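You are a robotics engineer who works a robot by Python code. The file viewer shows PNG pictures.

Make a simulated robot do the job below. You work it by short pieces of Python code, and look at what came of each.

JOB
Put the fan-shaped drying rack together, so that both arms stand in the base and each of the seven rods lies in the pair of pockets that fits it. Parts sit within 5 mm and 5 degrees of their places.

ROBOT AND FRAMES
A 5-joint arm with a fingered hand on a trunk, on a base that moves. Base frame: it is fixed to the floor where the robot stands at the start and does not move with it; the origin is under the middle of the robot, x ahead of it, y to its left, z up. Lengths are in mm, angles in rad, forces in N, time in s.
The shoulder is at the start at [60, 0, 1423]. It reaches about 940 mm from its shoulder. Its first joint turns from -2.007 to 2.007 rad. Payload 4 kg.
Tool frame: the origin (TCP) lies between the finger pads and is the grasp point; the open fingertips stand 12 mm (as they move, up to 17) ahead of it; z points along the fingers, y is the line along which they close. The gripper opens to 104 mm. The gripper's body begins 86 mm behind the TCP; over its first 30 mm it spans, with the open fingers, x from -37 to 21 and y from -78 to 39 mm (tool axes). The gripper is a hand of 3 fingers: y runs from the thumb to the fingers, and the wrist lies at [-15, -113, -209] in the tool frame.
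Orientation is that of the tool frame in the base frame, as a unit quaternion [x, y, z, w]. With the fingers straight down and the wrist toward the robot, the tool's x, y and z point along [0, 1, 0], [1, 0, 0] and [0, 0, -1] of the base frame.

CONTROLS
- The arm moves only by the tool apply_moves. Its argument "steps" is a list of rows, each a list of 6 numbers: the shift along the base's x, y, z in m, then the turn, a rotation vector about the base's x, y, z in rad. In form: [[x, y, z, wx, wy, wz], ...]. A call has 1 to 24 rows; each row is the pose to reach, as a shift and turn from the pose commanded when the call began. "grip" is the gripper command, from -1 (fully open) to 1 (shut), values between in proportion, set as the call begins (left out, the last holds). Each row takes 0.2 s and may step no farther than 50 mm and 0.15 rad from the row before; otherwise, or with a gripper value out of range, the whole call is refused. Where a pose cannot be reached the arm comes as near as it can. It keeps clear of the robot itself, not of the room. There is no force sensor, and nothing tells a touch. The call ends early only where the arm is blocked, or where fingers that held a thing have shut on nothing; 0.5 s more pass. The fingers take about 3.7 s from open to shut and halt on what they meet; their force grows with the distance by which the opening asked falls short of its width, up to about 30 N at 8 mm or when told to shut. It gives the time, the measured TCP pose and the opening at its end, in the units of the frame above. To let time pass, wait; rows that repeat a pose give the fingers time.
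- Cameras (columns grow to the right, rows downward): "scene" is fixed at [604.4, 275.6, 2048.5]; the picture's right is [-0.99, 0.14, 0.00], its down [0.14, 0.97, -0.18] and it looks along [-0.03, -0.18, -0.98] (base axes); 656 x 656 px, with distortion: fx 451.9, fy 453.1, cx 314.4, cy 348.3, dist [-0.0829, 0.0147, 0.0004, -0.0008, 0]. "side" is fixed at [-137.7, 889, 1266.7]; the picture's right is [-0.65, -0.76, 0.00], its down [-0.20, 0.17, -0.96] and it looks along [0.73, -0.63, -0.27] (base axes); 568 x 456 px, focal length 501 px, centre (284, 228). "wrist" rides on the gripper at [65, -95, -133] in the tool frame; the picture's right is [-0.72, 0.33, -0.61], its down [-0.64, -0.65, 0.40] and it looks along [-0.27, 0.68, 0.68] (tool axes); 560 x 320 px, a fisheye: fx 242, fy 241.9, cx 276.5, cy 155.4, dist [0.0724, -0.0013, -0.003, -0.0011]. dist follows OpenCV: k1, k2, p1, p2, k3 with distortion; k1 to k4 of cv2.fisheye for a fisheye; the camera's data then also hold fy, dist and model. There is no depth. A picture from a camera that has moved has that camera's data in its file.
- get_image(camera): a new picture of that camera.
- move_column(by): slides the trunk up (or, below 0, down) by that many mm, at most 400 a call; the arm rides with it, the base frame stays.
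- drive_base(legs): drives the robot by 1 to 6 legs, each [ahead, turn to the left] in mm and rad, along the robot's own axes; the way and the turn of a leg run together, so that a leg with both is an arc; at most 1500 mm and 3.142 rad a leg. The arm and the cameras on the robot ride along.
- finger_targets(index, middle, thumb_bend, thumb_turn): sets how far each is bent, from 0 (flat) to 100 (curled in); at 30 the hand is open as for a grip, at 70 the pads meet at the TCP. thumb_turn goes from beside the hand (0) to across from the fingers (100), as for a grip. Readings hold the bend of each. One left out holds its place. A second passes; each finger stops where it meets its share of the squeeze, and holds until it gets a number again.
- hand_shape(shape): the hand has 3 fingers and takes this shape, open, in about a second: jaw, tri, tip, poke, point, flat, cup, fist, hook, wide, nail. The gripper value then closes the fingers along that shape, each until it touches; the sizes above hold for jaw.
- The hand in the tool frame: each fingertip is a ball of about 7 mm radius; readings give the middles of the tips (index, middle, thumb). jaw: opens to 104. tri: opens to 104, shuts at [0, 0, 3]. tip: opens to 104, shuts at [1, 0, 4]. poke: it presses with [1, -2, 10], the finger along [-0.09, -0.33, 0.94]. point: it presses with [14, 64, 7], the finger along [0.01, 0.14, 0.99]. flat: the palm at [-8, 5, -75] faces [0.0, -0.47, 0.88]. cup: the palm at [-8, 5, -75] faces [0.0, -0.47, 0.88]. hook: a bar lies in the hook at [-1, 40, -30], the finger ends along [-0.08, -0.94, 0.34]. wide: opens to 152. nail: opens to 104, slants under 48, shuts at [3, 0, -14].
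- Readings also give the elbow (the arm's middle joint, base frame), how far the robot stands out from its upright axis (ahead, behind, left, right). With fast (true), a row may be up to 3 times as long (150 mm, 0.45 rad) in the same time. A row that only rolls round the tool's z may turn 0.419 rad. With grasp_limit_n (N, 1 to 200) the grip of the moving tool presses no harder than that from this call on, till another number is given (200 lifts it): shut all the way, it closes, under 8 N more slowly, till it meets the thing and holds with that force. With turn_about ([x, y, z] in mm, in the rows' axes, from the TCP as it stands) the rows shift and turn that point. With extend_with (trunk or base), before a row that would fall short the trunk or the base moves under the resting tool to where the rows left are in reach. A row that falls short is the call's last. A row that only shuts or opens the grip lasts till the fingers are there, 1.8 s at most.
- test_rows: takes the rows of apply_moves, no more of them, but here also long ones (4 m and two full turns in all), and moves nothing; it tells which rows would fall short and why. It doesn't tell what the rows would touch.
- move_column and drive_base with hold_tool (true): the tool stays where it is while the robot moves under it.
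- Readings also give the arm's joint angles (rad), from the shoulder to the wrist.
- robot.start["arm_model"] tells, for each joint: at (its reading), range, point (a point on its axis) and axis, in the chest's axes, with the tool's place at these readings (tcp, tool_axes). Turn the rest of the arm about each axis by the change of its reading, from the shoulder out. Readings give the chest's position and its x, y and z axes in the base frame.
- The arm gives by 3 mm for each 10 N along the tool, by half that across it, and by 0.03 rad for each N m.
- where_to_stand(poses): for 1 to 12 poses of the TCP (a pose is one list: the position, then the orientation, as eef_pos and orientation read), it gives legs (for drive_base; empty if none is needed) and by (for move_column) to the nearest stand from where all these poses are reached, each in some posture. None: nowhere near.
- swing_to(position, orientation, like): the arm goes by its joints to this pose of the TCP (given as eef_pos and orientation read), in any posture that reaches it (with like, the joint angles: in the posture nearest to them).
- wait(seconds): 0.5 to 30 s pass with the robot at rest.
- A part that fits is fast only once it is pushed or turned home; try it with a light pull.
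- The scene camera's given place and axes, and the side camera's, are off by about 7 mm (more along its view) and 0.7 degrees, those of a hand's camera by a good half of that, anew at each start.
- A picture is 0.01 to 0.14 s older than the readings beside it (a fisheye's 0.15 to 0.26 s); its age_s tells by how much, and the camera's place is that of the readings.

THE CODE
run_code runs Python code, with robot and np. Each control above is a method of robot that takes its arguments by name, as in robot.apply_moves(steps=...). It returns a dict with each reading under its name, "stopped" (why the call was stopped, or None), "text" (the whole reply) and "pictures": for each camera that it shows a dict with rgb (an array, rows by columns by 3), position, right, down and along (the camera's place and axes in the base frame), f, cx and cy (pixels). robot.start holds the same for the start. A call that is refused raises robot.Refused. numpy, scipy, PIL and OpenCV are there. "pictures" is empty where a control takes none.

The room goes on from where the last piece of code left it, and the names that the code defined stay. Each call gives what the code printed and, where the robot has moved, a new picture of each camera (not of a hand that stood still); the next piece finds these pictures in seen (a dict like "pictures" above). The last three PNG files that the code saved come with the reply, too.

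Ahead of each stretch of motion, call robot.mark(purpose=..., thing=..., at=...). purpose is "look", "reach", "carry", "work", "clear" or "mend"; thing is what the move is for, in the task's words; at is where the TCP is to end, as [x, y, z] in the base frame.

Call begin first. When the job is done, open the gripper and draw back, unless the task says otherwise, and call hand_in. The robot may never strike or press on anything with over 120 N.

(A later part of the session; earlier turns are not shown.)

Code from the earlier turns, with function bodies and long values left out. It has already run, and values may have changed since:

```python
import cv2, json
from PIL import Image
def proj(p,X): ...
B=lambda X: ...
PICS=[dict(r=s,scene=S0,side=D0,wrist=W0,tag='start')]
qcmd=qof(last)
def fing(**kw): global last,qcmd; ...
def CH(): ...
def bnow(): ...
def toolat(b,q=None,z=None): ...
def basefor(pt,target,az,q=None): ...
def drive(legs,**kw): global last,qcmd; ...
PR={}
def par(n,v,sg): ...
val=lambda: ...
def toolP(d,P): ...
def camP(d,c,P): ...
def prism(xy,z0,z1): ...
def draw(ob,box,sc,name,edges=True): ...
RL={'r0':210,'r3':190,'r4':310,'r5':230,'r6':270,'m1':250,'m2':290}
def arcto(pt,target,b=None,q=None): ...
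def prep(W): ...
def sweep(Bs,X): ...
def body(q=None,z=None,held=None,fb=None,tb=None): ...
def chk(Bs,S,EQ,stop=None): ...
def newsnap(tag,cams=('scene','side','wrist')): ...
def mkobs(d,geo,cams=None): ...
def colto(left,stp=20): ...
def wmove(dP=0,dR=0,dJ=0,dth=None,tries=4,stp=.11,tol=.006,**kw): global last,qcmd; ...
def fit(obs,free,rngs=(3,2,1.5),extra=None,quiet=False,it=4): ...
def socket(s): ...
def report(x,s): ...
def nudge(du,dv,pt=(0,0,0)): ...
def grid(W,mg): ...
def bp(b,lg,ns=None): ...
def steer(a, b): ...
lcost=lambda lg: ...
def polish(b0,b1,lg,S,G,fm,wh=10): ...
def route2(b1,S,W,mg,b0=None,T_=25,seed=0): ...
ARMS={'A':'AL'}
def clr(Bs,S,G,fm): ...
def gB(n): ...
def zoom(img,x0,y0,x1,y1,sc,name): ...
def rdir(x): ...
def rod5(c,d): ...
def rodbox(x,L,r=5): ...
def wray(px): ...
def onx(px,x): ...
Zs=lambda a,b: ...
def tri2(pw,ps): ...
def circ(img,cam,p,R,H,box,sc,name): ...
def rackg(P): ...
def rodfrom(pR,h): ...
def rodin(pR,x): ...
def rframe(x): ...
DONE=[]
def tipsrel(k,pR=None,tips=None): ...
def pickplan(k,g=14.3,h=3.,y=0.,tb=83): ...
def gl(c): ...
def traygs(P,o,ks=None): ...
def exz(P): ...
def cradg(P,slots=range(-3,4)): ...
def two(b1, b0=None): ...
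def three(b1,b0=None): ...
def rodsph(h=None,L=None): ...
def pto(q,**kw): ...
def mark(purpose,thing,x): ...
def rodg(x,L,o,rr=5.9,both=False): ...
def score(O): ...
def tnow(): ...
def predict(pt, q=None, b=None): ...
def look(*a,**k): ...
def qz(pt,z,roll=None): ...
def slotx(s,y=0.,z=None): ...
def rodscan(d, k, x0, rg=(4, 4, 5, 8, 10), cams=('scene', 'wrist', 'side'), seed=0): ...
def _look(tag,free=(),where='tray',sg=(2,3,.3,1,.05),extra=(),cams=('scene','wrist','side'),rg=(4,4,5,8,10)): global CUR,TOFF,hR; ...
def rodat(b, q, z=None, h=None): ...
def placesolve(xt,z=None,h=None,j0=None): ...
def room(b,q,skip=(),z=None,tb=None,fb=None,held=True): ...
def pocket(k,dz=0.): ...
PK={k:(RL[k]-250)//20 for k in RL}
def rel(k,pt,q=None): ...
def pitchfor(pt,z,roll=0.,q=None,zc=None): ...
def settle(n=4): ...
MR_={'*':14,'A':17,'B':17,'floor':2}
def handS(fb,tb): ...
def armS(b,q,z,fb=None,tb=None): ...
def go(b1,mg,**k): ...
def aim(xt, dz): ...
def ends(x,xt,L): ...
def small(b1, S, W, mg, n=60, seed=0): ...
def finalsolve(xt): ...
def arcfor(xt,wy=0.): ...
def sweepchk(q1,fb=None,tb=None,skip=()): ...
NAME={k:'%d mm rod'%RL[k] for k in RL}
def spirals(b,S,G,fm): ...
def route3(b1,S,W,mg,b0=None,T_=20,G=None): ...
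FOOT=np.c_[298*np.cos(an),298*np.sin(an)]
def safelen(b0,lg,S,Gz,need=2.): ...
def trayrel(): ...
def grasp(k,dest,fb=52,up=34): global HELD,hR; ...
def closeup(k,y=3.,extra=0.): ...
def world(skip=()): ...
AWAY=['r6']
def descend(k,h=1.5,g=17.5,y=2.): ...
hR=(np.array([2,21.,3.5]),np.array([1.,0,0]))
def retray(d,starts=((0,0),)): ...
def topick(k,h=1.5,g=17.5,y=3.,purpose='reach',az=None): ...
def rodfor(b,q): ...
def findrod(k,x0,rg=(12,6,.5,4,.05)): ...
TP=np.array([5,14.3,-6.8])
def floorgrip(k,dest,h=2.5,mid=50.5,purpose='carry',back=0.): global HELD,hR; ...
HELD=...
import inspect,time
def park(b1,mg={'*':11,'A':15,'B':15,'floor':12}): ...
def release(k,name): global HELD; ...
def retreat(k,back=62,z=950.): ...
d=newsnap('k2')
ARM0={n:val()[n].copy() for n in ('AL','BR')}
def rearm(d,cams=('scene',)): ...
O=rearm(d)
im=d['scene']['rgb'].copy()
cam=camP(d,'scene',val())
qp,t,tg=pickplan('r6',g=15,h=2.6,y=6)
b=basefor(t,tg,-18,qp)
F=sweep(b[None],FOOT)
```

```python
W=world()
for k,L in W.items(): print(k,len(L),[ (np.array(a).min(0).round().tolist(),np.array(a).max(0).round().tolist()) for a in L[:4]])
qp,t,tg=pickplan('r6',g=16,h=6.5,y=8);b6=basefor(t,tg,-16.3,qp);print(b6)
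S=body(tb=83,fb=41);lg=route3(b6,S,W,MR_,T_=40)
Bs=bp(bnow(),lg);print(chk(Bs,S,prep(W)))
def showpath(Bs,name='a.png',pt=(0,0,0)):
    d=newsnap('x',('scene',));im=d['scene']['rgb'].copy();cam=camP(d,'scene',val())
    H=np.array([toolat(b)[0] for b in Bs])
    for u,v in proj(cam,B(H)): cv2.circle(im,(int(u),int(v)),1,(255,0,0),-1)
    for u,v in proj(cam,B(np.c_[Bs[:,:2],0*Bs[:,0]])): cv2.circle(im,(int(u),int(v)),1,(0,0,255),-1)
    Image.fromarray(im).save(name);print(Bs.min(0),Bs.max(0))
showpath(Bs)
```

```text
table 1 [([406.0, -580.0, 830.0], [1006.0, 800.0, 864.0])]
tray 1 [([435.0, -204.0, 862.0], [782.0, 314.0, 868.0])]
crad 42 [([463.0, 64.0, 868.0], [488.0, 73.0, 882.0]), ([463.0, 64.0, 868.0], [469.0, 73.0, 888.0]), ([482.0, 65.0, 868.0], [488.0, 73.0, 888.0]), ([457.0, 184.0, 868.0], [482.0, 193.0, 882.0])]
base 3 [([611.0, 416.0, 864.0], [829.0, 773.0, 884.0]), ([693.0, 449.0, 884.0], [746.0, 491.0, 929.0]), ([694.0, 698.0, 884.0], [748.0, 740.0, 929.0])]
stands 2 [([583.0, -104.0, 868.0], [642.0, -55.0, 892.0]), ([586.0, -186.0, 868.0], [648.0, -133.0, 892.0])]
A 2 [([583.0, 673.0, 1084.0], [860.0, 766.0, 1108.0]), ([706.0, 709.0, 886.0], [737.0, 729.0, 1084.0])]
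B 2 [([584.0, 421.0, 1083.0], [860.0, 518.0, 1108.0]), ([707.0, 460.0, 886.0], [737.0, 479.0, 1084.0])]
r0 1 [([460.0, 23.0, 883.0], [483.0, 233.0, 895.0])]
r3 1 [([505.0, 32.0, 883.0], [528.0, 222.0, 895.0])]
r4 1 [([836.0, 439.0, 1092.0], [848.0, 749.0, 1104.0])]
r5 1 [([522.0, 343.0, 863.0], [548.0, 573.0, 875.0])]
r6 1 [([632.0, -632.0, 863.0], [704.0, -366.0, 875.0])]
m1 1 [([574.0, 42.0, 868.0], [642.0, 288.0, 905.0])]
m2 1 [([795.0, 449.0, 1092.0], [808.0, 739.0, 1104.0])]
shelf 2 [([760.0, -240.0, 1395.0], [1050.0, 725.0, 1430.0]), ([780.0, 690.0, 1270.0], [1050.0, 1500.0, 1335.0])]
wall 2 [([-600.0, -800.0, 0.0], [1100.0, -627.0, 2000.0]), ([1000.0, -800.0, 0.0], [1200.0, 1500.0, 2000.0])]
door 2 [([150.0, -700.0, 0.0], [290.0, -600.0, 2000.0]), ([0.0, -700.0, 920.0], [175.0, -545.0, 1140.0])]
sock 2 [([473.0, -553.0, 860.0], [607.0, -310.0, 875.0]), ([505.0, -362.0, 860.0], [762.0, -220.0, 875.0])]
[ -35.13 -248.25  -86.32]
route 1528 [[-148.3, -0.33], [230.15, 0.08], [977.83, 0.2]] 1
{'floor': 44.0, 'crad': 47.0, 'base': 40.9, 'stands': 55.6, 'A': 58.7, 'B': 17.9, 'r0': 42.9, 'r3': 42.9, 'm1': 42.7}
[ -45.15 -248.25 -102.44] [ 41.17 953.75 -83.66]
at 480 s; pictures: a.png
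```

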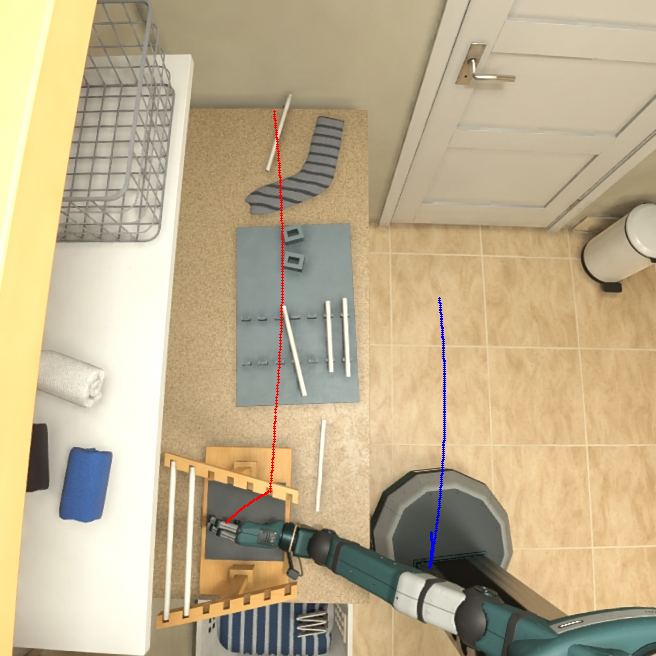

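```python
mark('mend',NAME['r6'],val()['r6'])
fing(index=41,middle=41,thumb_bend=82)
go(b6,MR_,lg=lg,T_=30);settle()
AWAY.remove('r6')
d=look('a_r6',['r6'],sg=(3,4,.3,1,.05))
x=val()['r6'];F=rframe(x);q=qz(TP,x[2]+6.5,0.);print(F@(predict(TP,q)-x[:3]),rel('r6',TP,q))
draw(d['O'][1],(0,0,560,320),2,'w.png');draw(d['O'][0],(220,60,400,240),5,'s.png')
```

```text
480.9 fing {'index': 41, 'middle': 41, 'thumb_bend': 82} None [41.0, 41.0, 83.0, 100.0] [[6.3, 45.7, 3.9], [-10.7, 44.5, 4.1], [3.2, 13.9, -6.8]] 18.0
 path {'B': 18.0}
488.4 drive [[-148.444, -0.328], [231.363, 0.08], [976.602, 0.202]] [] base [ -39.71 -240.14  -86.85] err [-4.58  8.1  -0.53] tcp [ 668.28 -497.94  949.4 ] [-1.222, 2.325, 0.038, -0.768, -0.003]
488.9 wait [ 668.31 -498.14  949.3 ] [41.0, 41.0, 83.0, 100.0] [[6.3, 45.7, 3.9], [-10.7, 44.5, 4.1], [3.2, 13.9, -6.8]] 18.0
a_r6 t [ 0.45 -0.16  0.18 -0.06  0.01  0.01] (23, 39) 0 res [0.17, 0.2] {'r6': [667.26, -500.37, 869.32, -13.08, 0.01]}
[-23.29   8.98   6.5 ] [-23.2    9.65   6.5 ]
at 489 s; pictures: scene, wrist, side, w.png, s.png
```

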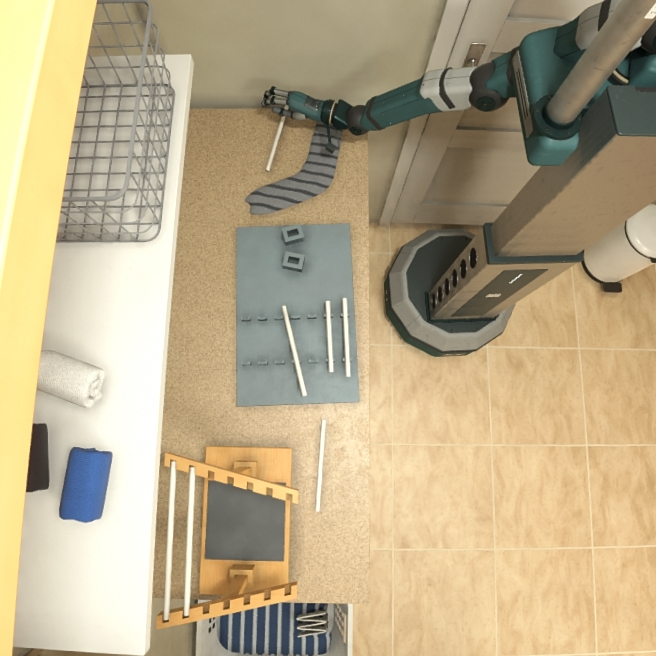

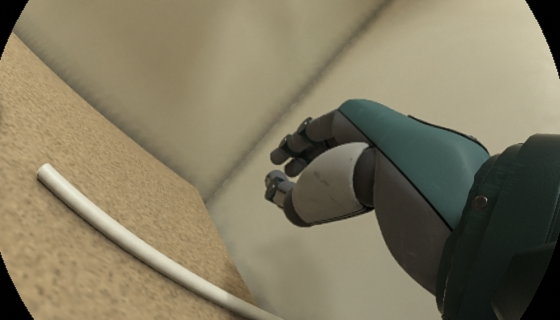

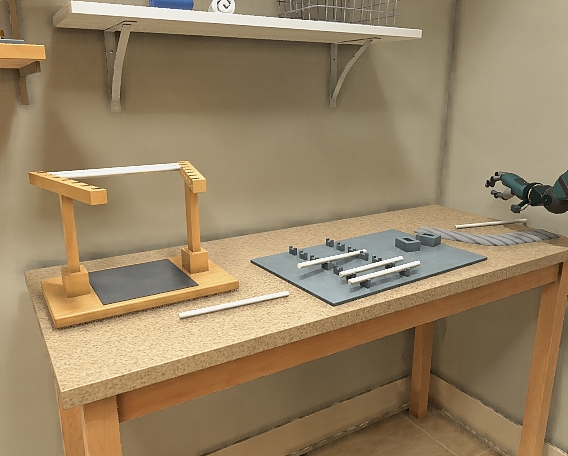

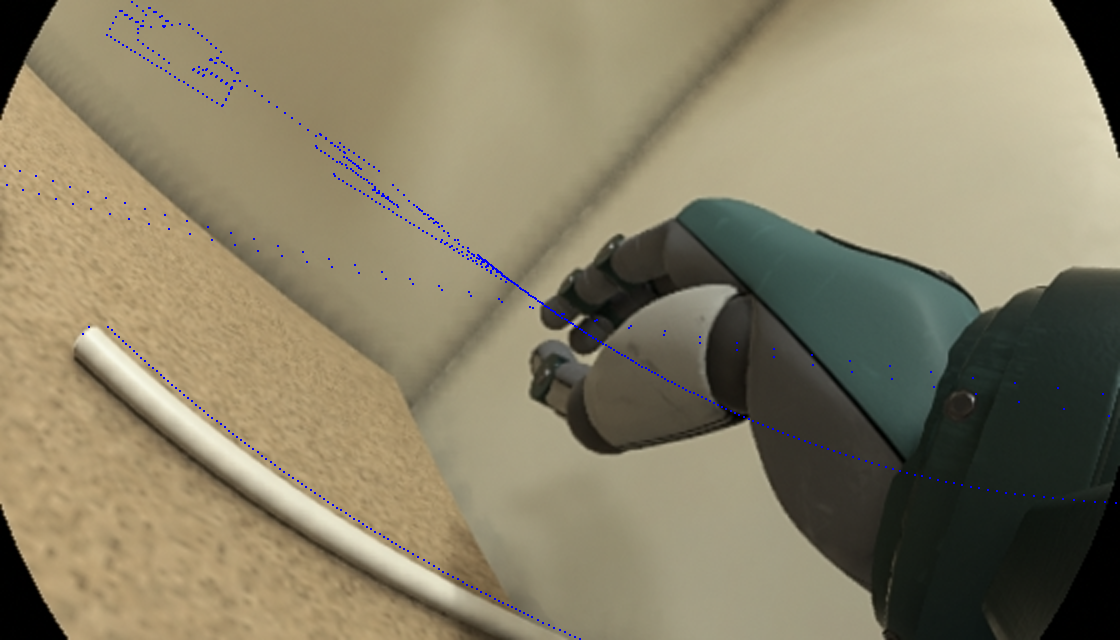

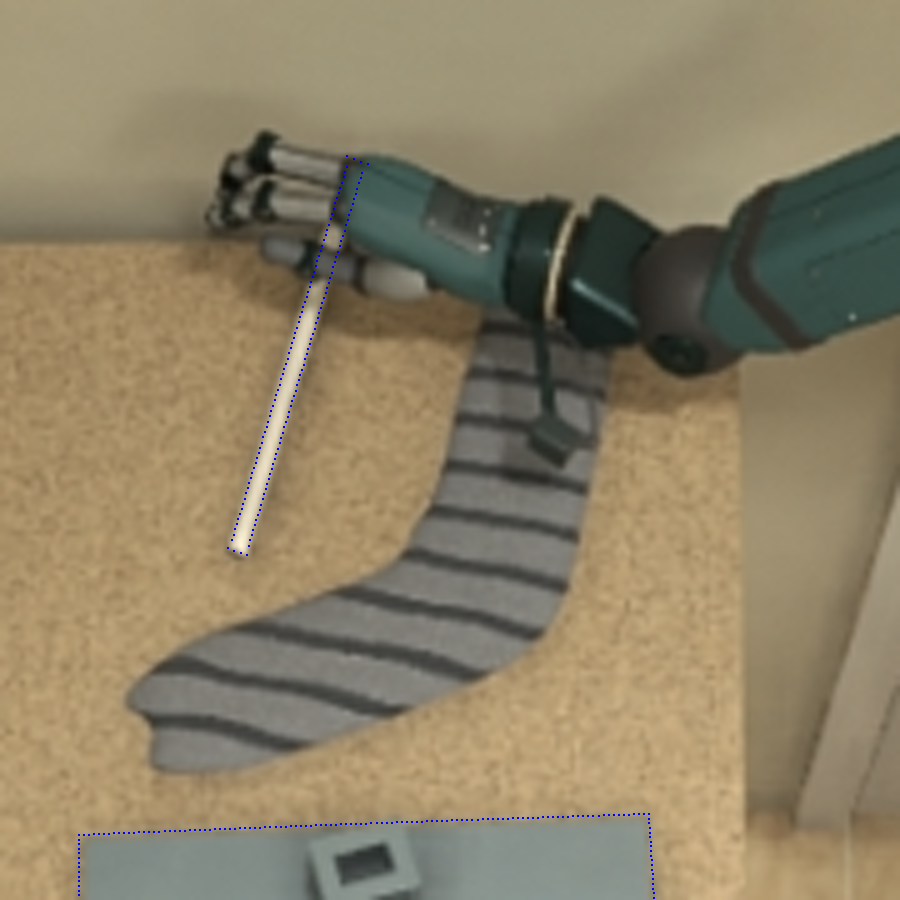

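```python
def wristrod(k,tag,rg=(8,8,.05,2,.02)):
    global CUR
    d=newsnap(tag,('scene','wrist'));x0=val()[k].copy();x,s=rodscan(d,k,x0,rg,('wrist',));par(k,np.r_[x[:2],x0[2],x[3],x0[4]],[2,3,.05,1,.02])
    O=mkobs(d,lambda P,o:rodg(P[k],RL[k],o),('wrist',));fit(O,[k],(2,1.5,1.2),quiet=True);d['O']=[None,O[0]];d['k']=toolat(bnow());CUR=d
    print(k,val()[k],val()[k]-x0,round(s));return d
d6a=wristrod('r6','w_r6a');draw(d6a['O'][1],(0,100,330,320),4,'w.png')
x=val()['r6'];F=rframe(x);q=qz(TP,x[2]+6.5,0.);print(F@(predict(TP,q)-x[:3]),rel('r6',TP,q))
```

```text
r6 [ 661.12 -499.92  869.32  -13.11    0.01] [-6.14  0.45 -0.   -0.03 -0.  ] 23
[-17.58   9.96   6.5 ] [-17.02  10.59   6.68]
at 489 s; pictures: w.png
```

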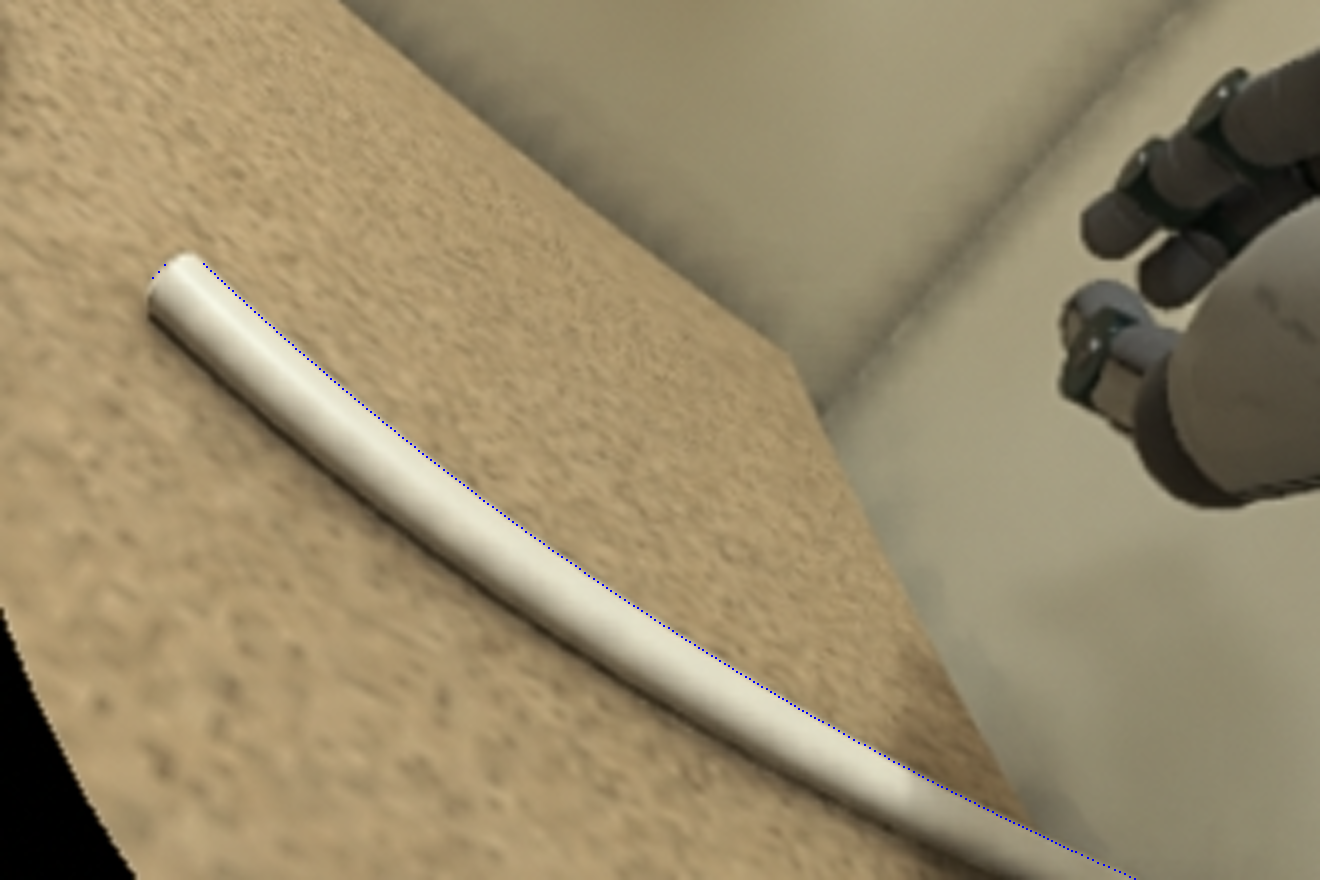

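```python
q=qz(TP,x[2]+10,0.);print(sweepchk(q,tb=83));pto(q,stp=.08);settle()
d6b=wristrod('r6','w_r6b',rg=(8,4,.05,1,.02));print(tipsrel('r6',tnow()))
x1=val()['r6'].copy()
par('r6',x1,[5,5,3,1,.3]);O=sum([mkobs(dd,lambda P,o:rodg(P['r6'],270,o),('wrist',)) for dd in (d6a,d6b)],[])
fit(O,['r6','t_w_r6a','t_w_r6b'],(3,2,1.5,1.2));print(tipsrel('r6',tnow()))
draw(d6b['O'][1],(60,20,400,280),3,'w.png');zoom(d6b['scene']['rgb'],240,80,340,180,9,'s.png');zoom(newsnap('y',('side',))['side']['rgb'],440,170,568,260,8,'b.png')
```

```text
{'floor': 51.8, 'sock': 17.2, 'r6': 4.5, 'table': 7.3}
490.4 wmove 5 / 5 (-4, 11) ok [-1.222, 2.328, 0.031, -0.387, 0.0] tcp [ 638.92 -487.68  866.4 ]
490.9 wait [ 639.03 -487.76  866.6 ] [41.0, 41.0, 83.0, 100.0] [[6.3, 45.7, 3.9], [-10.7, 44.5, 4.1], [3.2, 13.9, -6.8]] 18.0
r6 [ 655.79 -499.81  869.32  -13.13    0.01] [-5.33  0.11 -0.   -0.03 -0.  ] 20
[[ 22.12  10.59  16.39]
 [ 20.1   -6.32  15.63]
 [-10.9    9.59   9.76]]
r6 [ 655.29 -500.15  869.36  -13.11    0.01] +- [3.44 0.76 1.5  0.64 0.23]
t_w_r6a [ 0.02  0.26  0.11  0.01 -0.    0.  ] +- [0.68 0.51 0.61 0.08 0.08 0.08]
t_w_r6b [-0.01 -0.26 -0.12 -0.    0.   -0.  ] +- [0.69 0.51 0.58 0.08 0.08 0.08]
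[('w_r6a', 'wrist', 13, 0.02), ('w_r6b', 'wrist', 60, 0.05)]
[[ 22.57  10.77  16.23]
 [ 20.54  -6.14  15.47]
 [-10.45   9.78   9.6 ]]
at 491 s; pictures: scene, wrist, side, w.png, s.png, b.png
```

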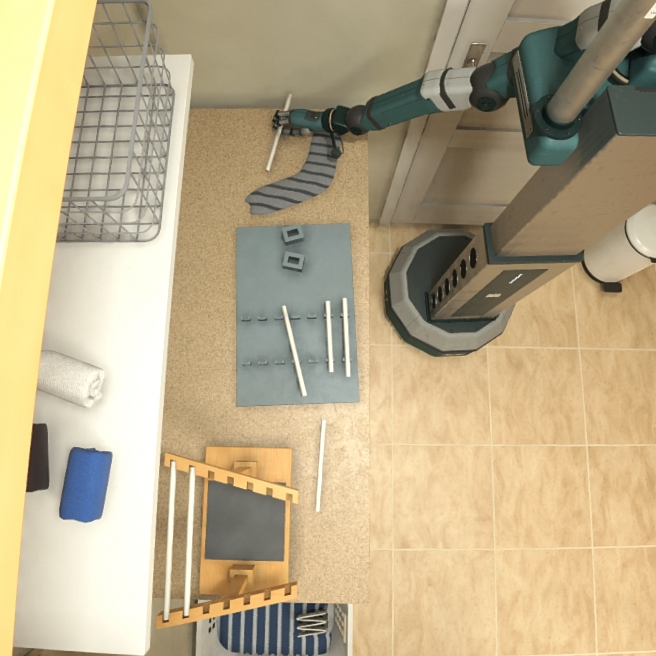

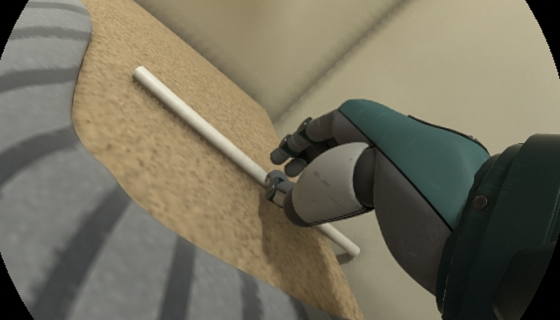

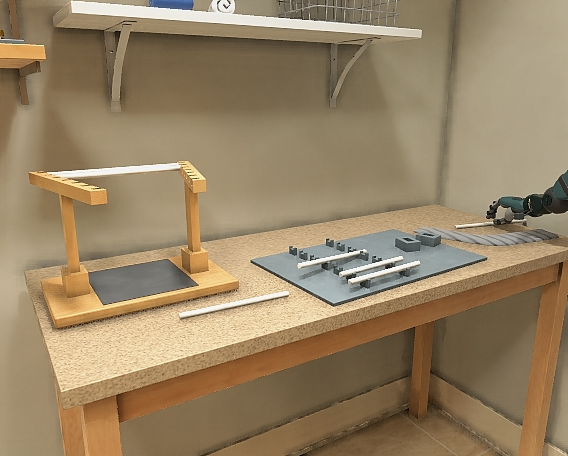

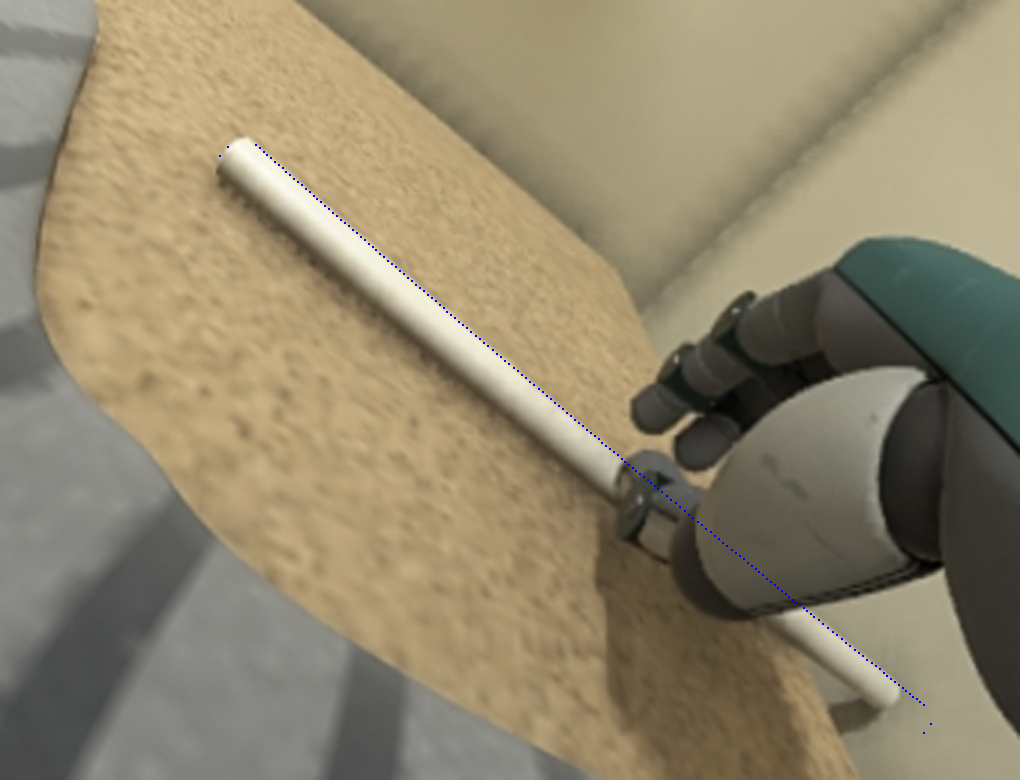

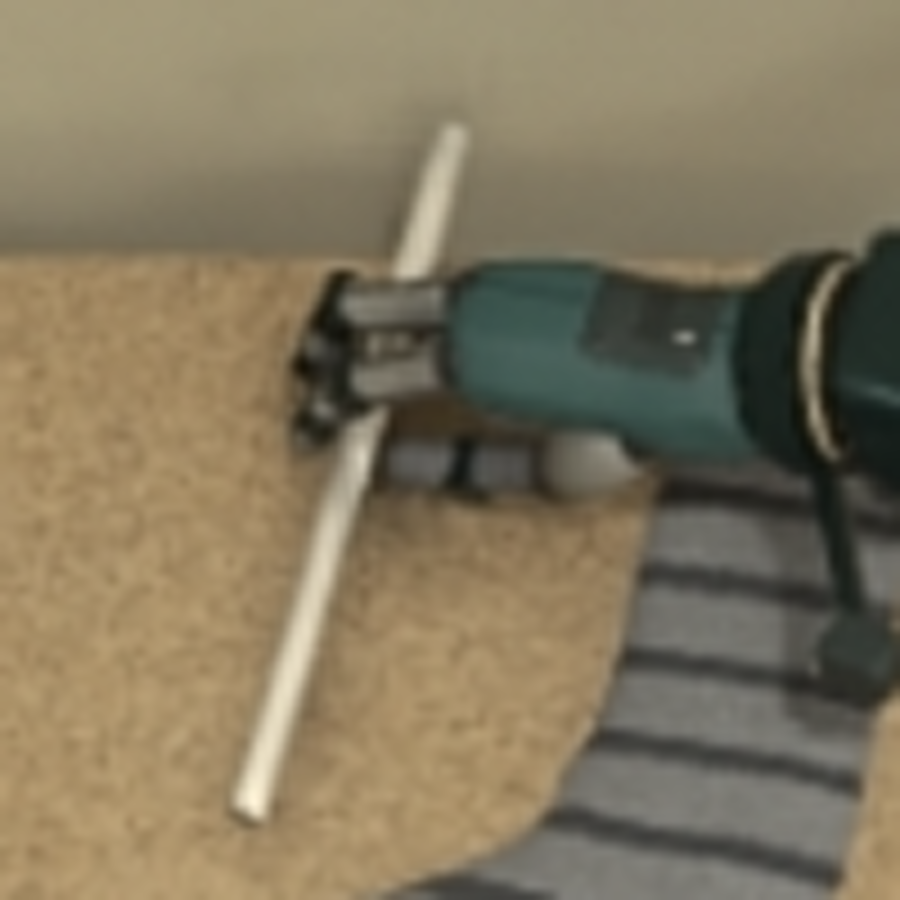

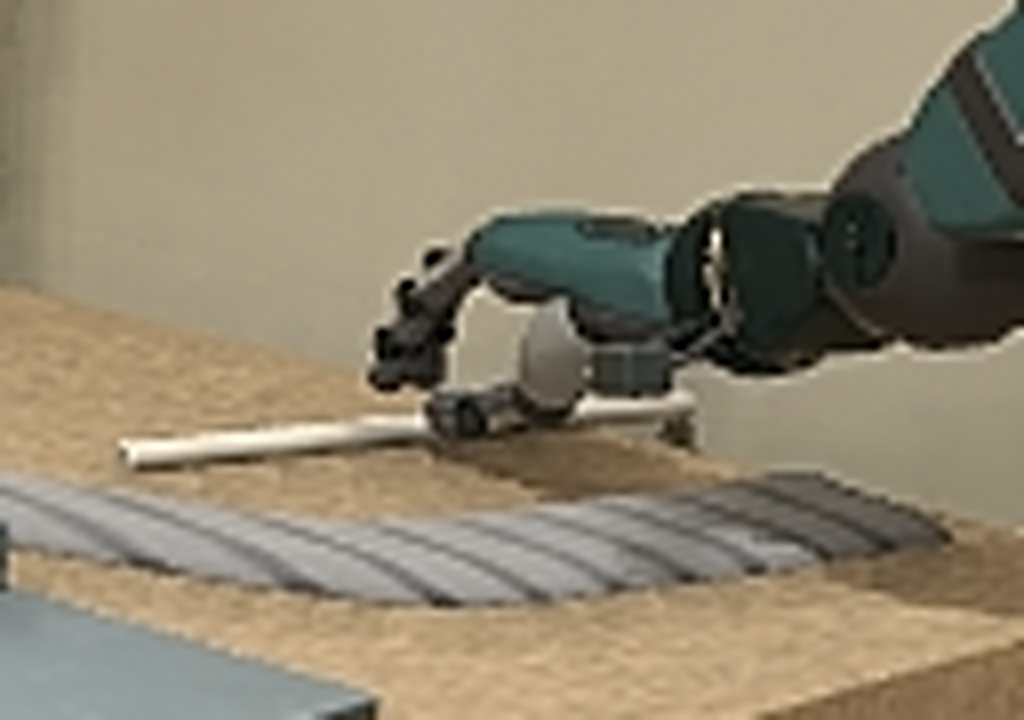

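```python
x0=np.array([666,-499,868,-13.05,0.])
for n in ('t_w_r6a','t_w_r6b'): par(n,np.zeros(6),[.7,.7,.7,.08,.08,.08])
for seed in range(3):
    x,s=rodscan(d6b,'r6',x0,(10,8,5,2,.5),('wrist',),seed=seed);print(x,s)
par('r6',np.r_[x[:3],-13.05,0],[8,5,4,.4,.2]);Ow=sum([mkobs(dd,lambda P,o:rodg(P['r6'],270,o),('wrist',)) for dd in (d6a,d6b)],[])
fit(Ow[1:],['r6'],(3,2,1.5,1.2));print(tipsrel('r6',tnow()))
fit(Ow,['r6','t_w_r6a','t_w_r6b'],(3,2,1.5,1.2));print(tipsrel('r6',tnow()))
draw(Ow[1],(60,20,400,280),3,'w.png');draw(Ow[0],(0,100,330,320),3,'a.png')
Os=mkobs(d6b,lambda P,o:rodg(P['r6'],270,o),('scene',));draw(Os[0],(240,80,340,180),9,'s.png')
im=np.array(Image.open('s.png'));p,R=tnow();cam=camP(d6b,'scene',val())
for u,v in (proj(cam,B(p+np.array(last['fingertips'])@R.T))-[240,80]+.5)*9: cv2.circle(im,(int(u),int(v)),24,(255,0,0),1)
Image.fromarray(im).save('s.png')
```

```text
[ 671.03 -497.35  864.24  -13.56   -0.13] 20.990920257733592
[ 671.27 -497.41  864.22  -13.63   -0.12] 20.97644540513767
[ 671.28 -497.4   864.26  -13.69   -0.16] 20.957691361719917
r6 [ 670.54 -498.25  864.23  -13.09    0.02] +- [0.55 0.31 0.19 0.33 0.12]
[('w_r6b', 'wrist', 68, 0.04)]
[[  8.11   5.72  21.48]
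 [  6.08 -11.19  20.72]
 [-24.91   4.74  14.85]]
r6 [ 670.63 -498.4   864.31  -13.1     0.02] +- [0.82 0.58 0.57 0.28 0.13]
t_w_r6a [-0.07  0.17 -0.09  0.    0.    0.  ] +- [0.66 0.51 0.54 0.07 0.08 0.08]
t_w_r6b [ 0.07 -0.15  0.09 -0.   -0.   -0.  ] +- [0.66 0.51 0.54 0.07 0.08 0.08]
[('w_r6a', 'wrist', 83, 0.06), ('w_r6b', 'wrist', 68, 0.04)]
[[  8.09   5.71  21.48]
 [  6.06 -11.19  20.73]
 [-24.93   4.73  14.85]]
at 491 s; pictures: w.png, a.png, s.png
```

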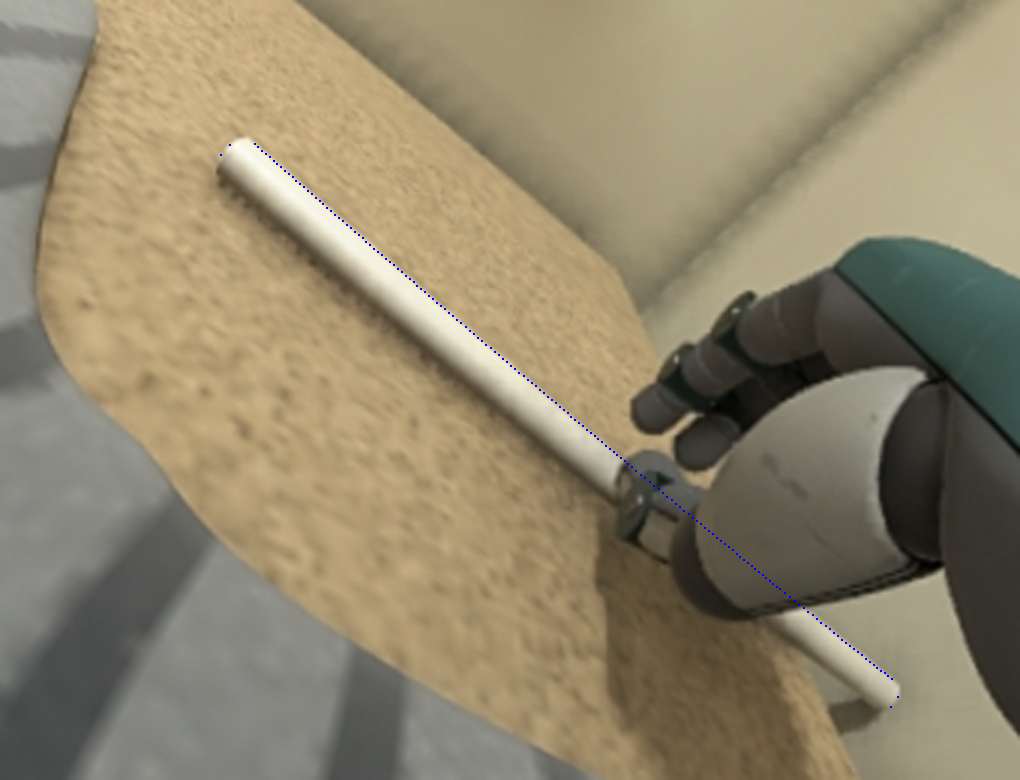

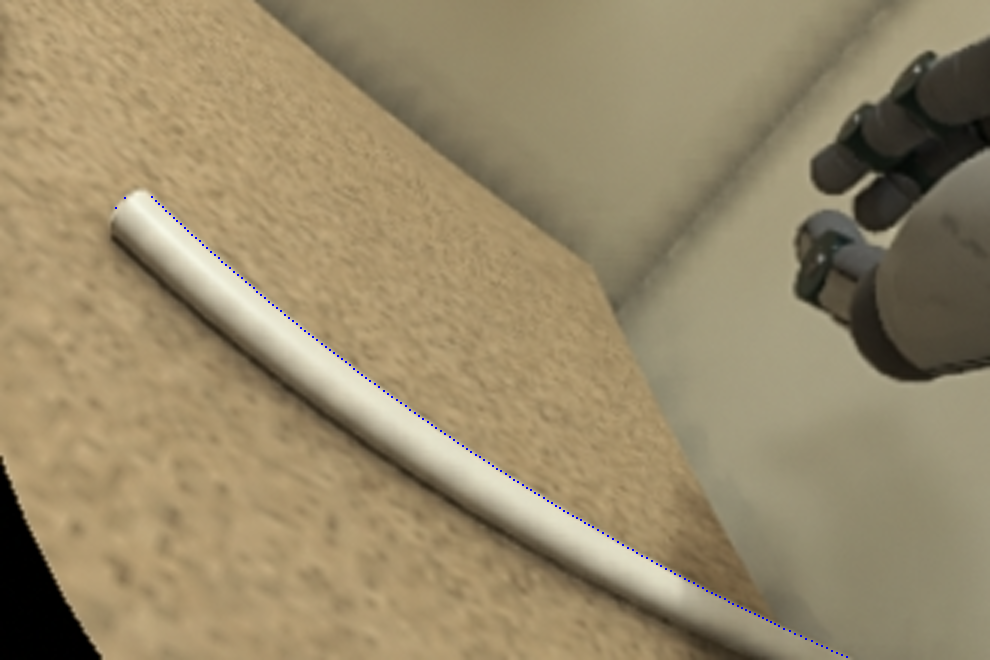

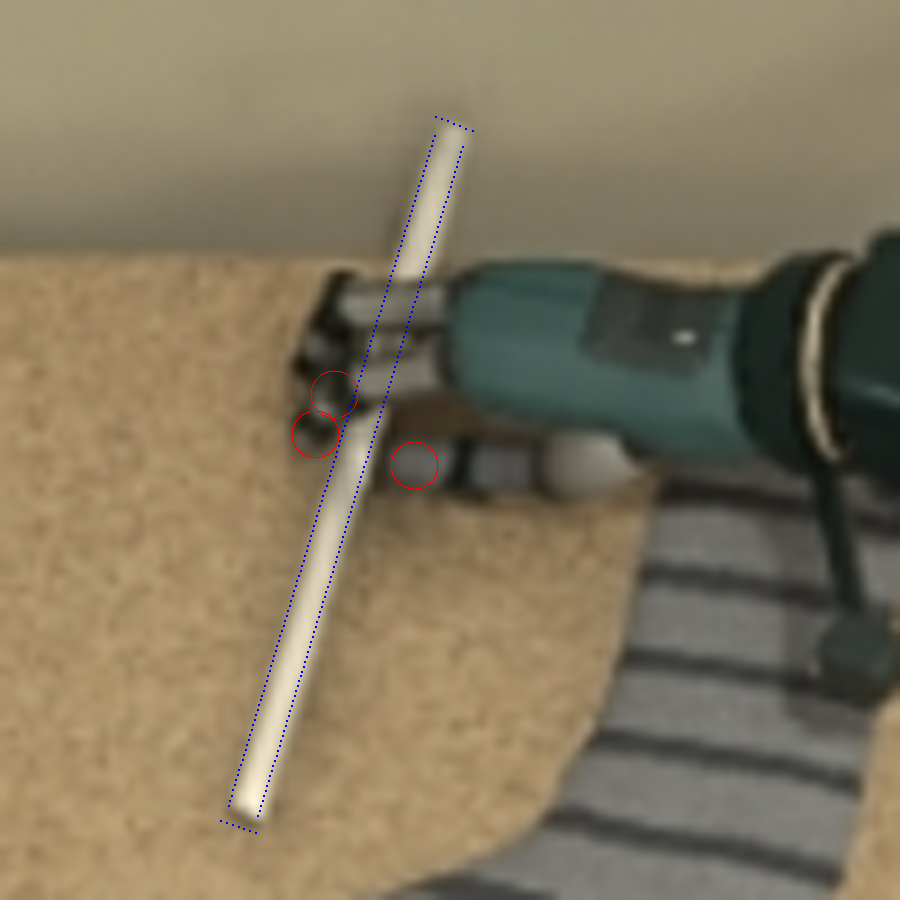

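```python
def wristrod(k,tag,rg=(5,4,2.5,1,.2)):
    global CUR
    d=newsnap(tag,('scene','wrist'));x0=val()[k].copy();x,s=rodscan(d,k,x0,rg,('wrist',));par(k,np.r_[x[:4],0],[5,4,3,.5,.2])
    O=mkobs(d,lambda P,o:rodg(P[k],RL[k],o),('wrist',));fit(O,[k],(3,2,1.5,1.2),quiet=True);d['O']=[None,O[0]];d['k']=toolat(bnow());CUR=d
    print(k,val()[k],val()[k]-x0,round(s));print(tipsrel(k,tnow()));draw(O[0],(60,20,400,280),3,'w.png');return d
_w3=world
def world(skip=()):
    W=_w3(skip)
    if 'table' in W: W['table']=[prism([[406,-580],[1006,-580],[1006,800],[406,800]],830,859.5)]
    return W
x=val()['r6'];F=rframe(x);q=qz(TP,x[2]+6.5,0.);e=F@(predict(TP,q)-x[:3]);print(e)
v=F.T@[-16-e[0],4-e[1],0];p,R=toolat(bnow());lg=arcto(TP,(p+R@TP)[:2]+v[:2]);print(lg,chk(bp(bnow(),lg),body(),prep(world())))
r=drive(lg);assert not r['stopped'];settle();d=wristrod('r6','w_r6c')
x=val()['r6'];F=rframe(x);q=qz(TP,x[2]+6.5,0.);e=F@(predict(TP,q)-x[:3]);print(e,sweepchk(q,tb=83))
```

```text
[-29.18   6.85   6.5 ]
[[34.502889206950286, 0.041327731486010884]] {'floor': 17.0, 'table': 11.9, 'r6': 5.1, 'sock': 17.4}
492.1 drive [[34.503, 0.041]] [] base [ -36.56 -277.12  -84.51] err [ 0.56 -2.12 -0.04] tcp [ 650.26 -496.25  865.6 ] [-1.222, 2.328, 0.031, -0.387, -0.002]
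492.6 wait [ 650.43 -496.02  866.9 ] [41.0, 41.0, 83.0, 100.0] [[6.3, 45.7, 3.9], [-10.7, 44.5, 4.1], [3.6, 13.8, -7.6]] 17.6
493.1 wait [ 650.39 -495.82  867.  ] [41.0, 41.0, 83.0, 100.0] [[6.3, 45.7, 3.9], [-10.7, 44.5, 4.1], [3.6, 13.8, -7.6]] 17.6
r6 [ 670.32 -497.98  864.49  -13.02   -0.02] [-0.31  0.42  0.18  0.08 -0.03] 23
[[ 21.32   3.22  21.57]
 [ 19.96 -13.76  20.8 ]
 [-12.11   1.35  15.57]]
[-16.     2.86   6.5 ] {'floor': 17.1, 'table': 3.5, 'r6': 2.5, 'sock': 20.2}
at 493 s; pictures: scene, wrist, side, w.png
```

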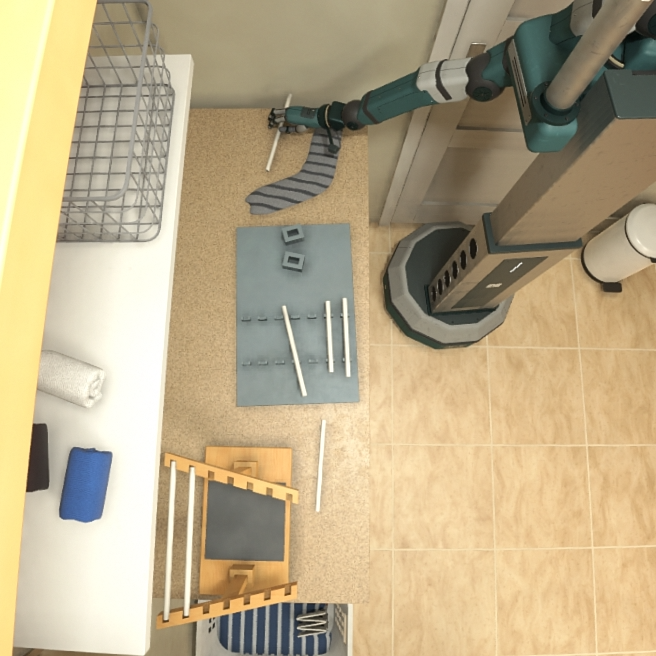

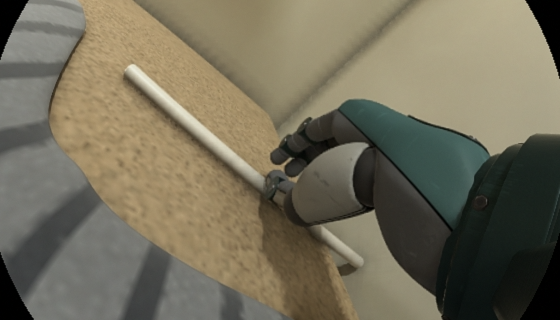

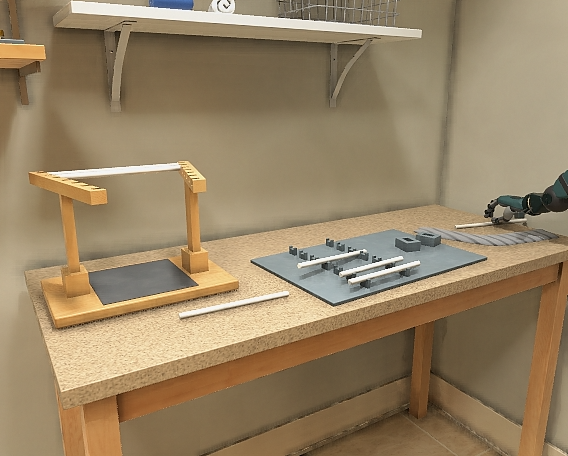

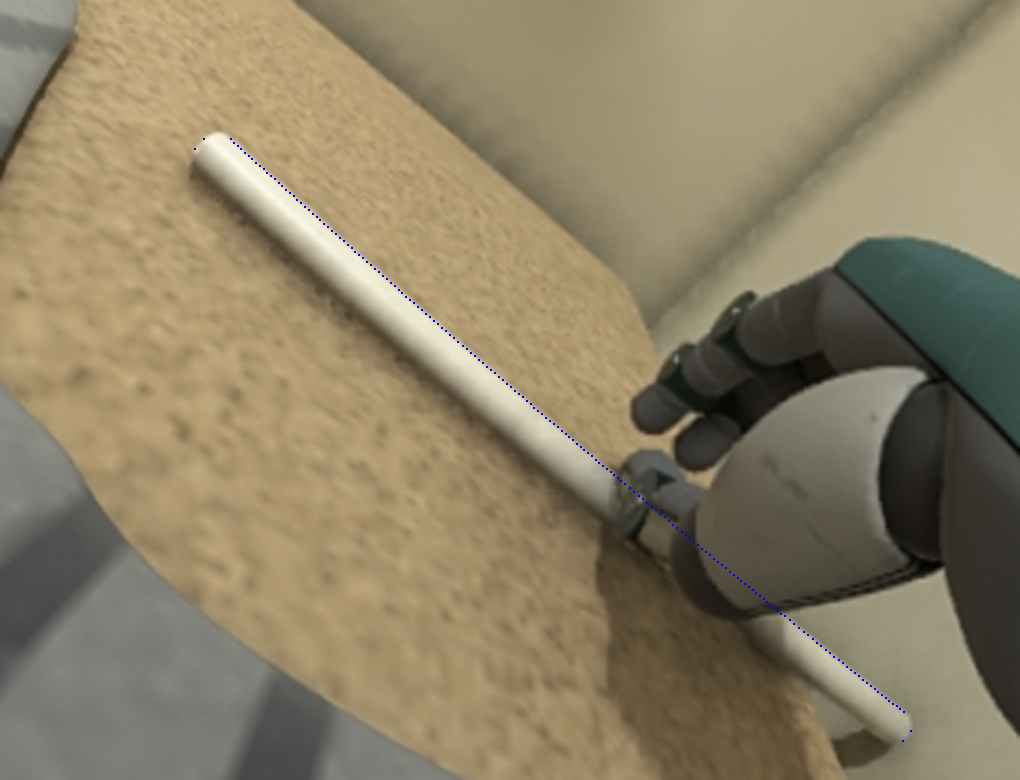

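```python
dd=PICS['bm2111'] if isinstance(PICS,dict) else [a for a in PICS if a['tag']=='bm2111'][0]
par('tmp',[713.98,155.4,874.98,4.46,0],[5,4,3,.5,.2]);O=mkobs(dd,lambda P,o:(rodg(P['tmp'],290,o)[0],cradg(P)[1]),('wrist',));fit(O,['tmp'],(3,2,1.5,1.2))
print(tipsrel('tmp',toolP(dd,val()),dd['r']['fingertips']))
x=val()['r6'];pto(qz(TP,x[2]+4.2,0.));settle();d=wristrod('r6','w_r6d')
zoom(newsnap('y',('side',))['side']['rgb'],440,170,568,260,8,'b.png')
```

```text
tmp [716.06 156.71 874.25   4.45   0.03] +- [0.4  0.7  0.16 0.38 0.13]
[('bm2111', 'wrist', 67, 0.04)]
[[ 16.11   0.73  13.87]
 [ 15.41 -14.47  14.89]
 [-16.35  -0.67   7.95]]
493.7 wmove 1 / 1 (-4, 11) ok [-1.222, 2.321, 0.047, -0.342, -0.002] tcp [ 645.17 -494.25  855.8 ]
494.2 wait [ 645.17 -494.25  856.  ] [41.0, 41.0, 83.0, 100.0] [[6.3, 45.7, 3.9], [-10.7, 44.5, 4.1], [3.6, 13.8, -7.6]] 17.6
r6 [ 670.82 -498.51  864.69  -12.82   -0.02] [ 0.5  -0.53  0.21  0.19 -0.  ] 21
[[ 15.52   3.63   8.57]
 [ 14.04 -13.34   7.87]
 [-18.19   1.9    4.33]]
at 494 s; pictures: scene, wrist, side, w.png, b.png
```

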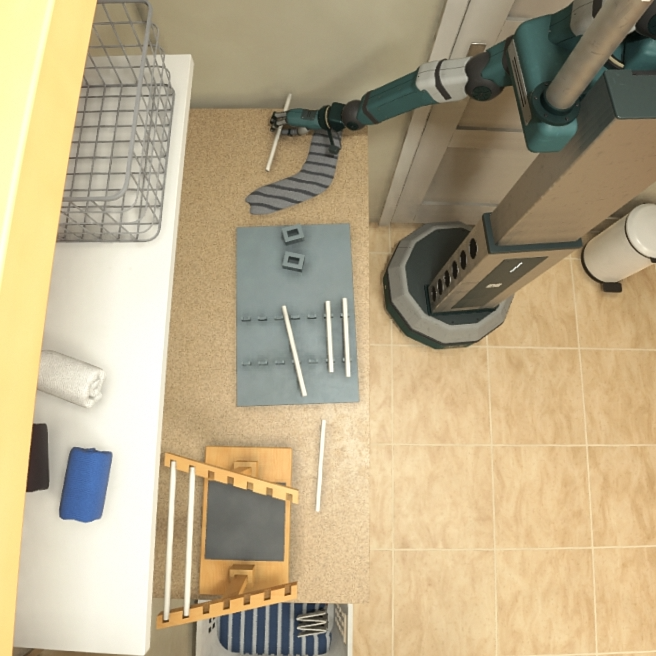

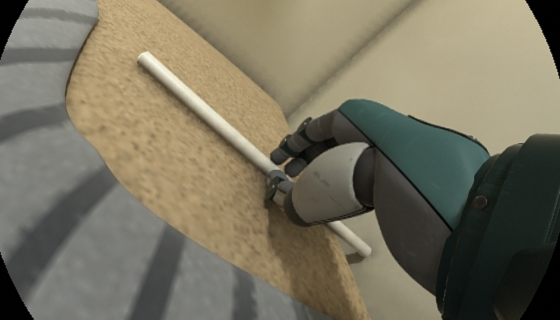

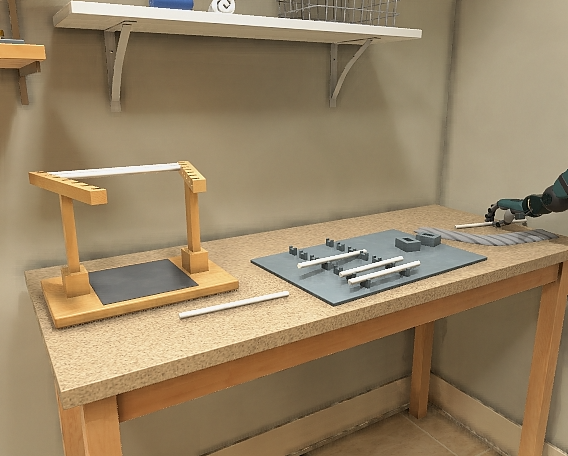

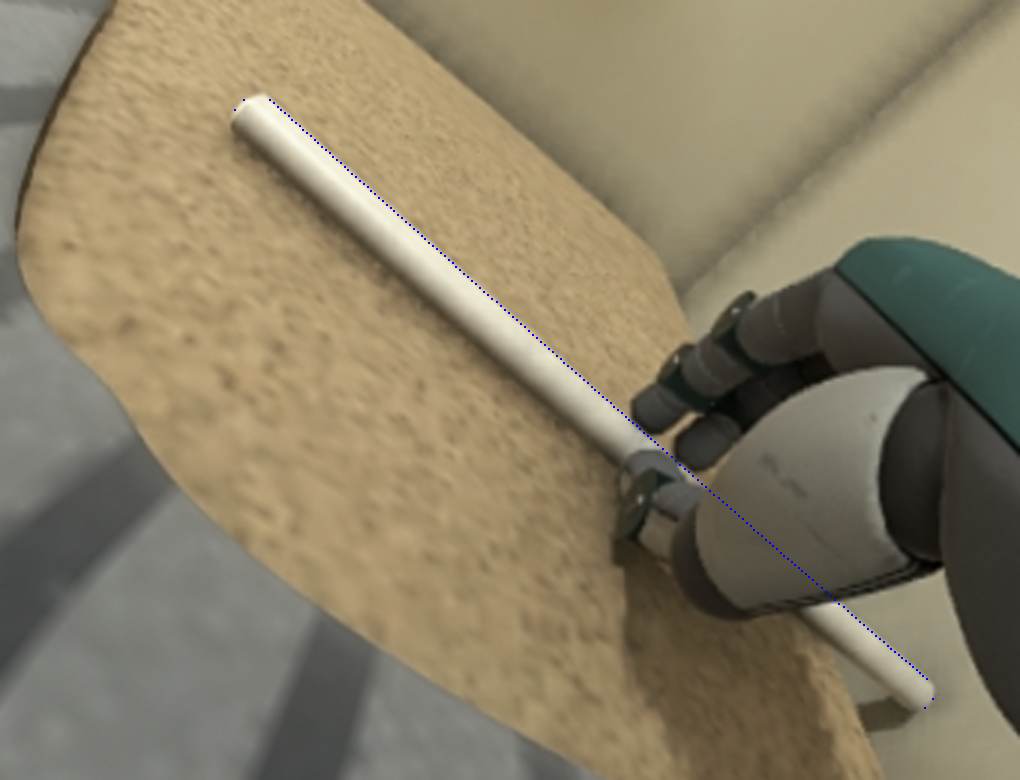

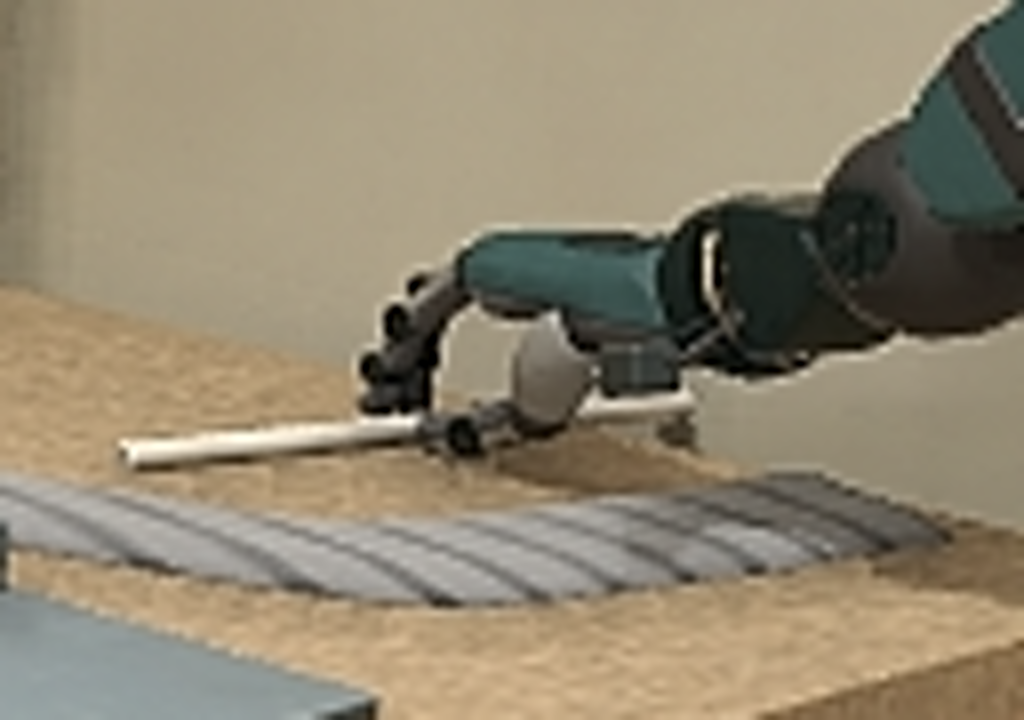

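```python
x=val()['r6'];fing(index=52,middle=50.5);assert last['width']>4.6
HELD='r6';hR=(np.array([rodin(toolat(bnow()),x)[0][0],21.,3.]),np.array([1,-.02,0]))
mark('carry',NAME['r6'],pocket(1))
q=qcmd.copy();q[3]-=.03;q[4]=.012;pto(q);assert last['width']>4.6
r=drive([[-45,0]]);assert last['width']>4.6
pto(pitchfor(hR[0],925.,.02),stp=.06);settle()
d=look('f_r6');print(tipsrel('r6',tnow()));draw(d['O'][1],(60,20,400,280),3,'w.png')
```

```text
495.3 fing {'index': 52, 'middle': 50.5} None [53.0, 51.0, 82.0, 100.0] [[5.7, 30.1, 3.4], [-10.3, 32.2, 3.8], [4.1, 11.9, -7.1]] 5.9
496.0 wmove 1 / 1 (-4, 11) ok [-1.222, 2.32, 0.047, -0.374, 0.014] tcp [ 648.33 -493.73  862.9 ]
497.4 drive [[-45, 0]] [] base [ -40.75 -230.18  -84.49] err [ 1.41 -0.17  0.03] tcp [ 645.08 -448.76  861.8 ] [-1.222, 2.32, 0.047, -0.374, 0.014]
498.6 wmove 4 / 4 (-5, 11) ok [-1.222, 2.332, 0.024, -0.599, 0.017] tcp [ 667.66 -454.16  912.9 ]
499.1 wait [ 668.07 -454.2   912.6 ] [53.0, 52.0, 81.0, 100.0] [[6.6, 29.7, 3.3], [-9.8, 30.1, 3.8], [4.1, 11.5, -6.1]] 5.9
499.6 wait [ 667.97 -454.21  912.5 ] [53.0, 52.0, 81.0, 100.0] [[6.6, 29.7, 3.3], [-9.8, 30.1, 3.8], [4.1, 11.5, -6.1]] 5.9
f_r6 t [-0.55  0.33 -0.05  0.04 -0.01 -0.02] (0, 0) 63 res [0.15, 0.04] {'r6': [685.82, -456.06, 924.03, -14.32, 1.67]}
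 in hand [ 2.77 21.31  3.67] [ 0.16 -0.71] [[6.6, 29.7, 3.3], [-9.8, 30.1, 3.8], [4.1, 11.5, -6.1]]
[[  5.98   3.86   5.88]
 [  6.51 -12.55   5.97]
 [-13.82   1.42   0.61]]
at 500 s; pictures: scene, wrist, side, w.png
```

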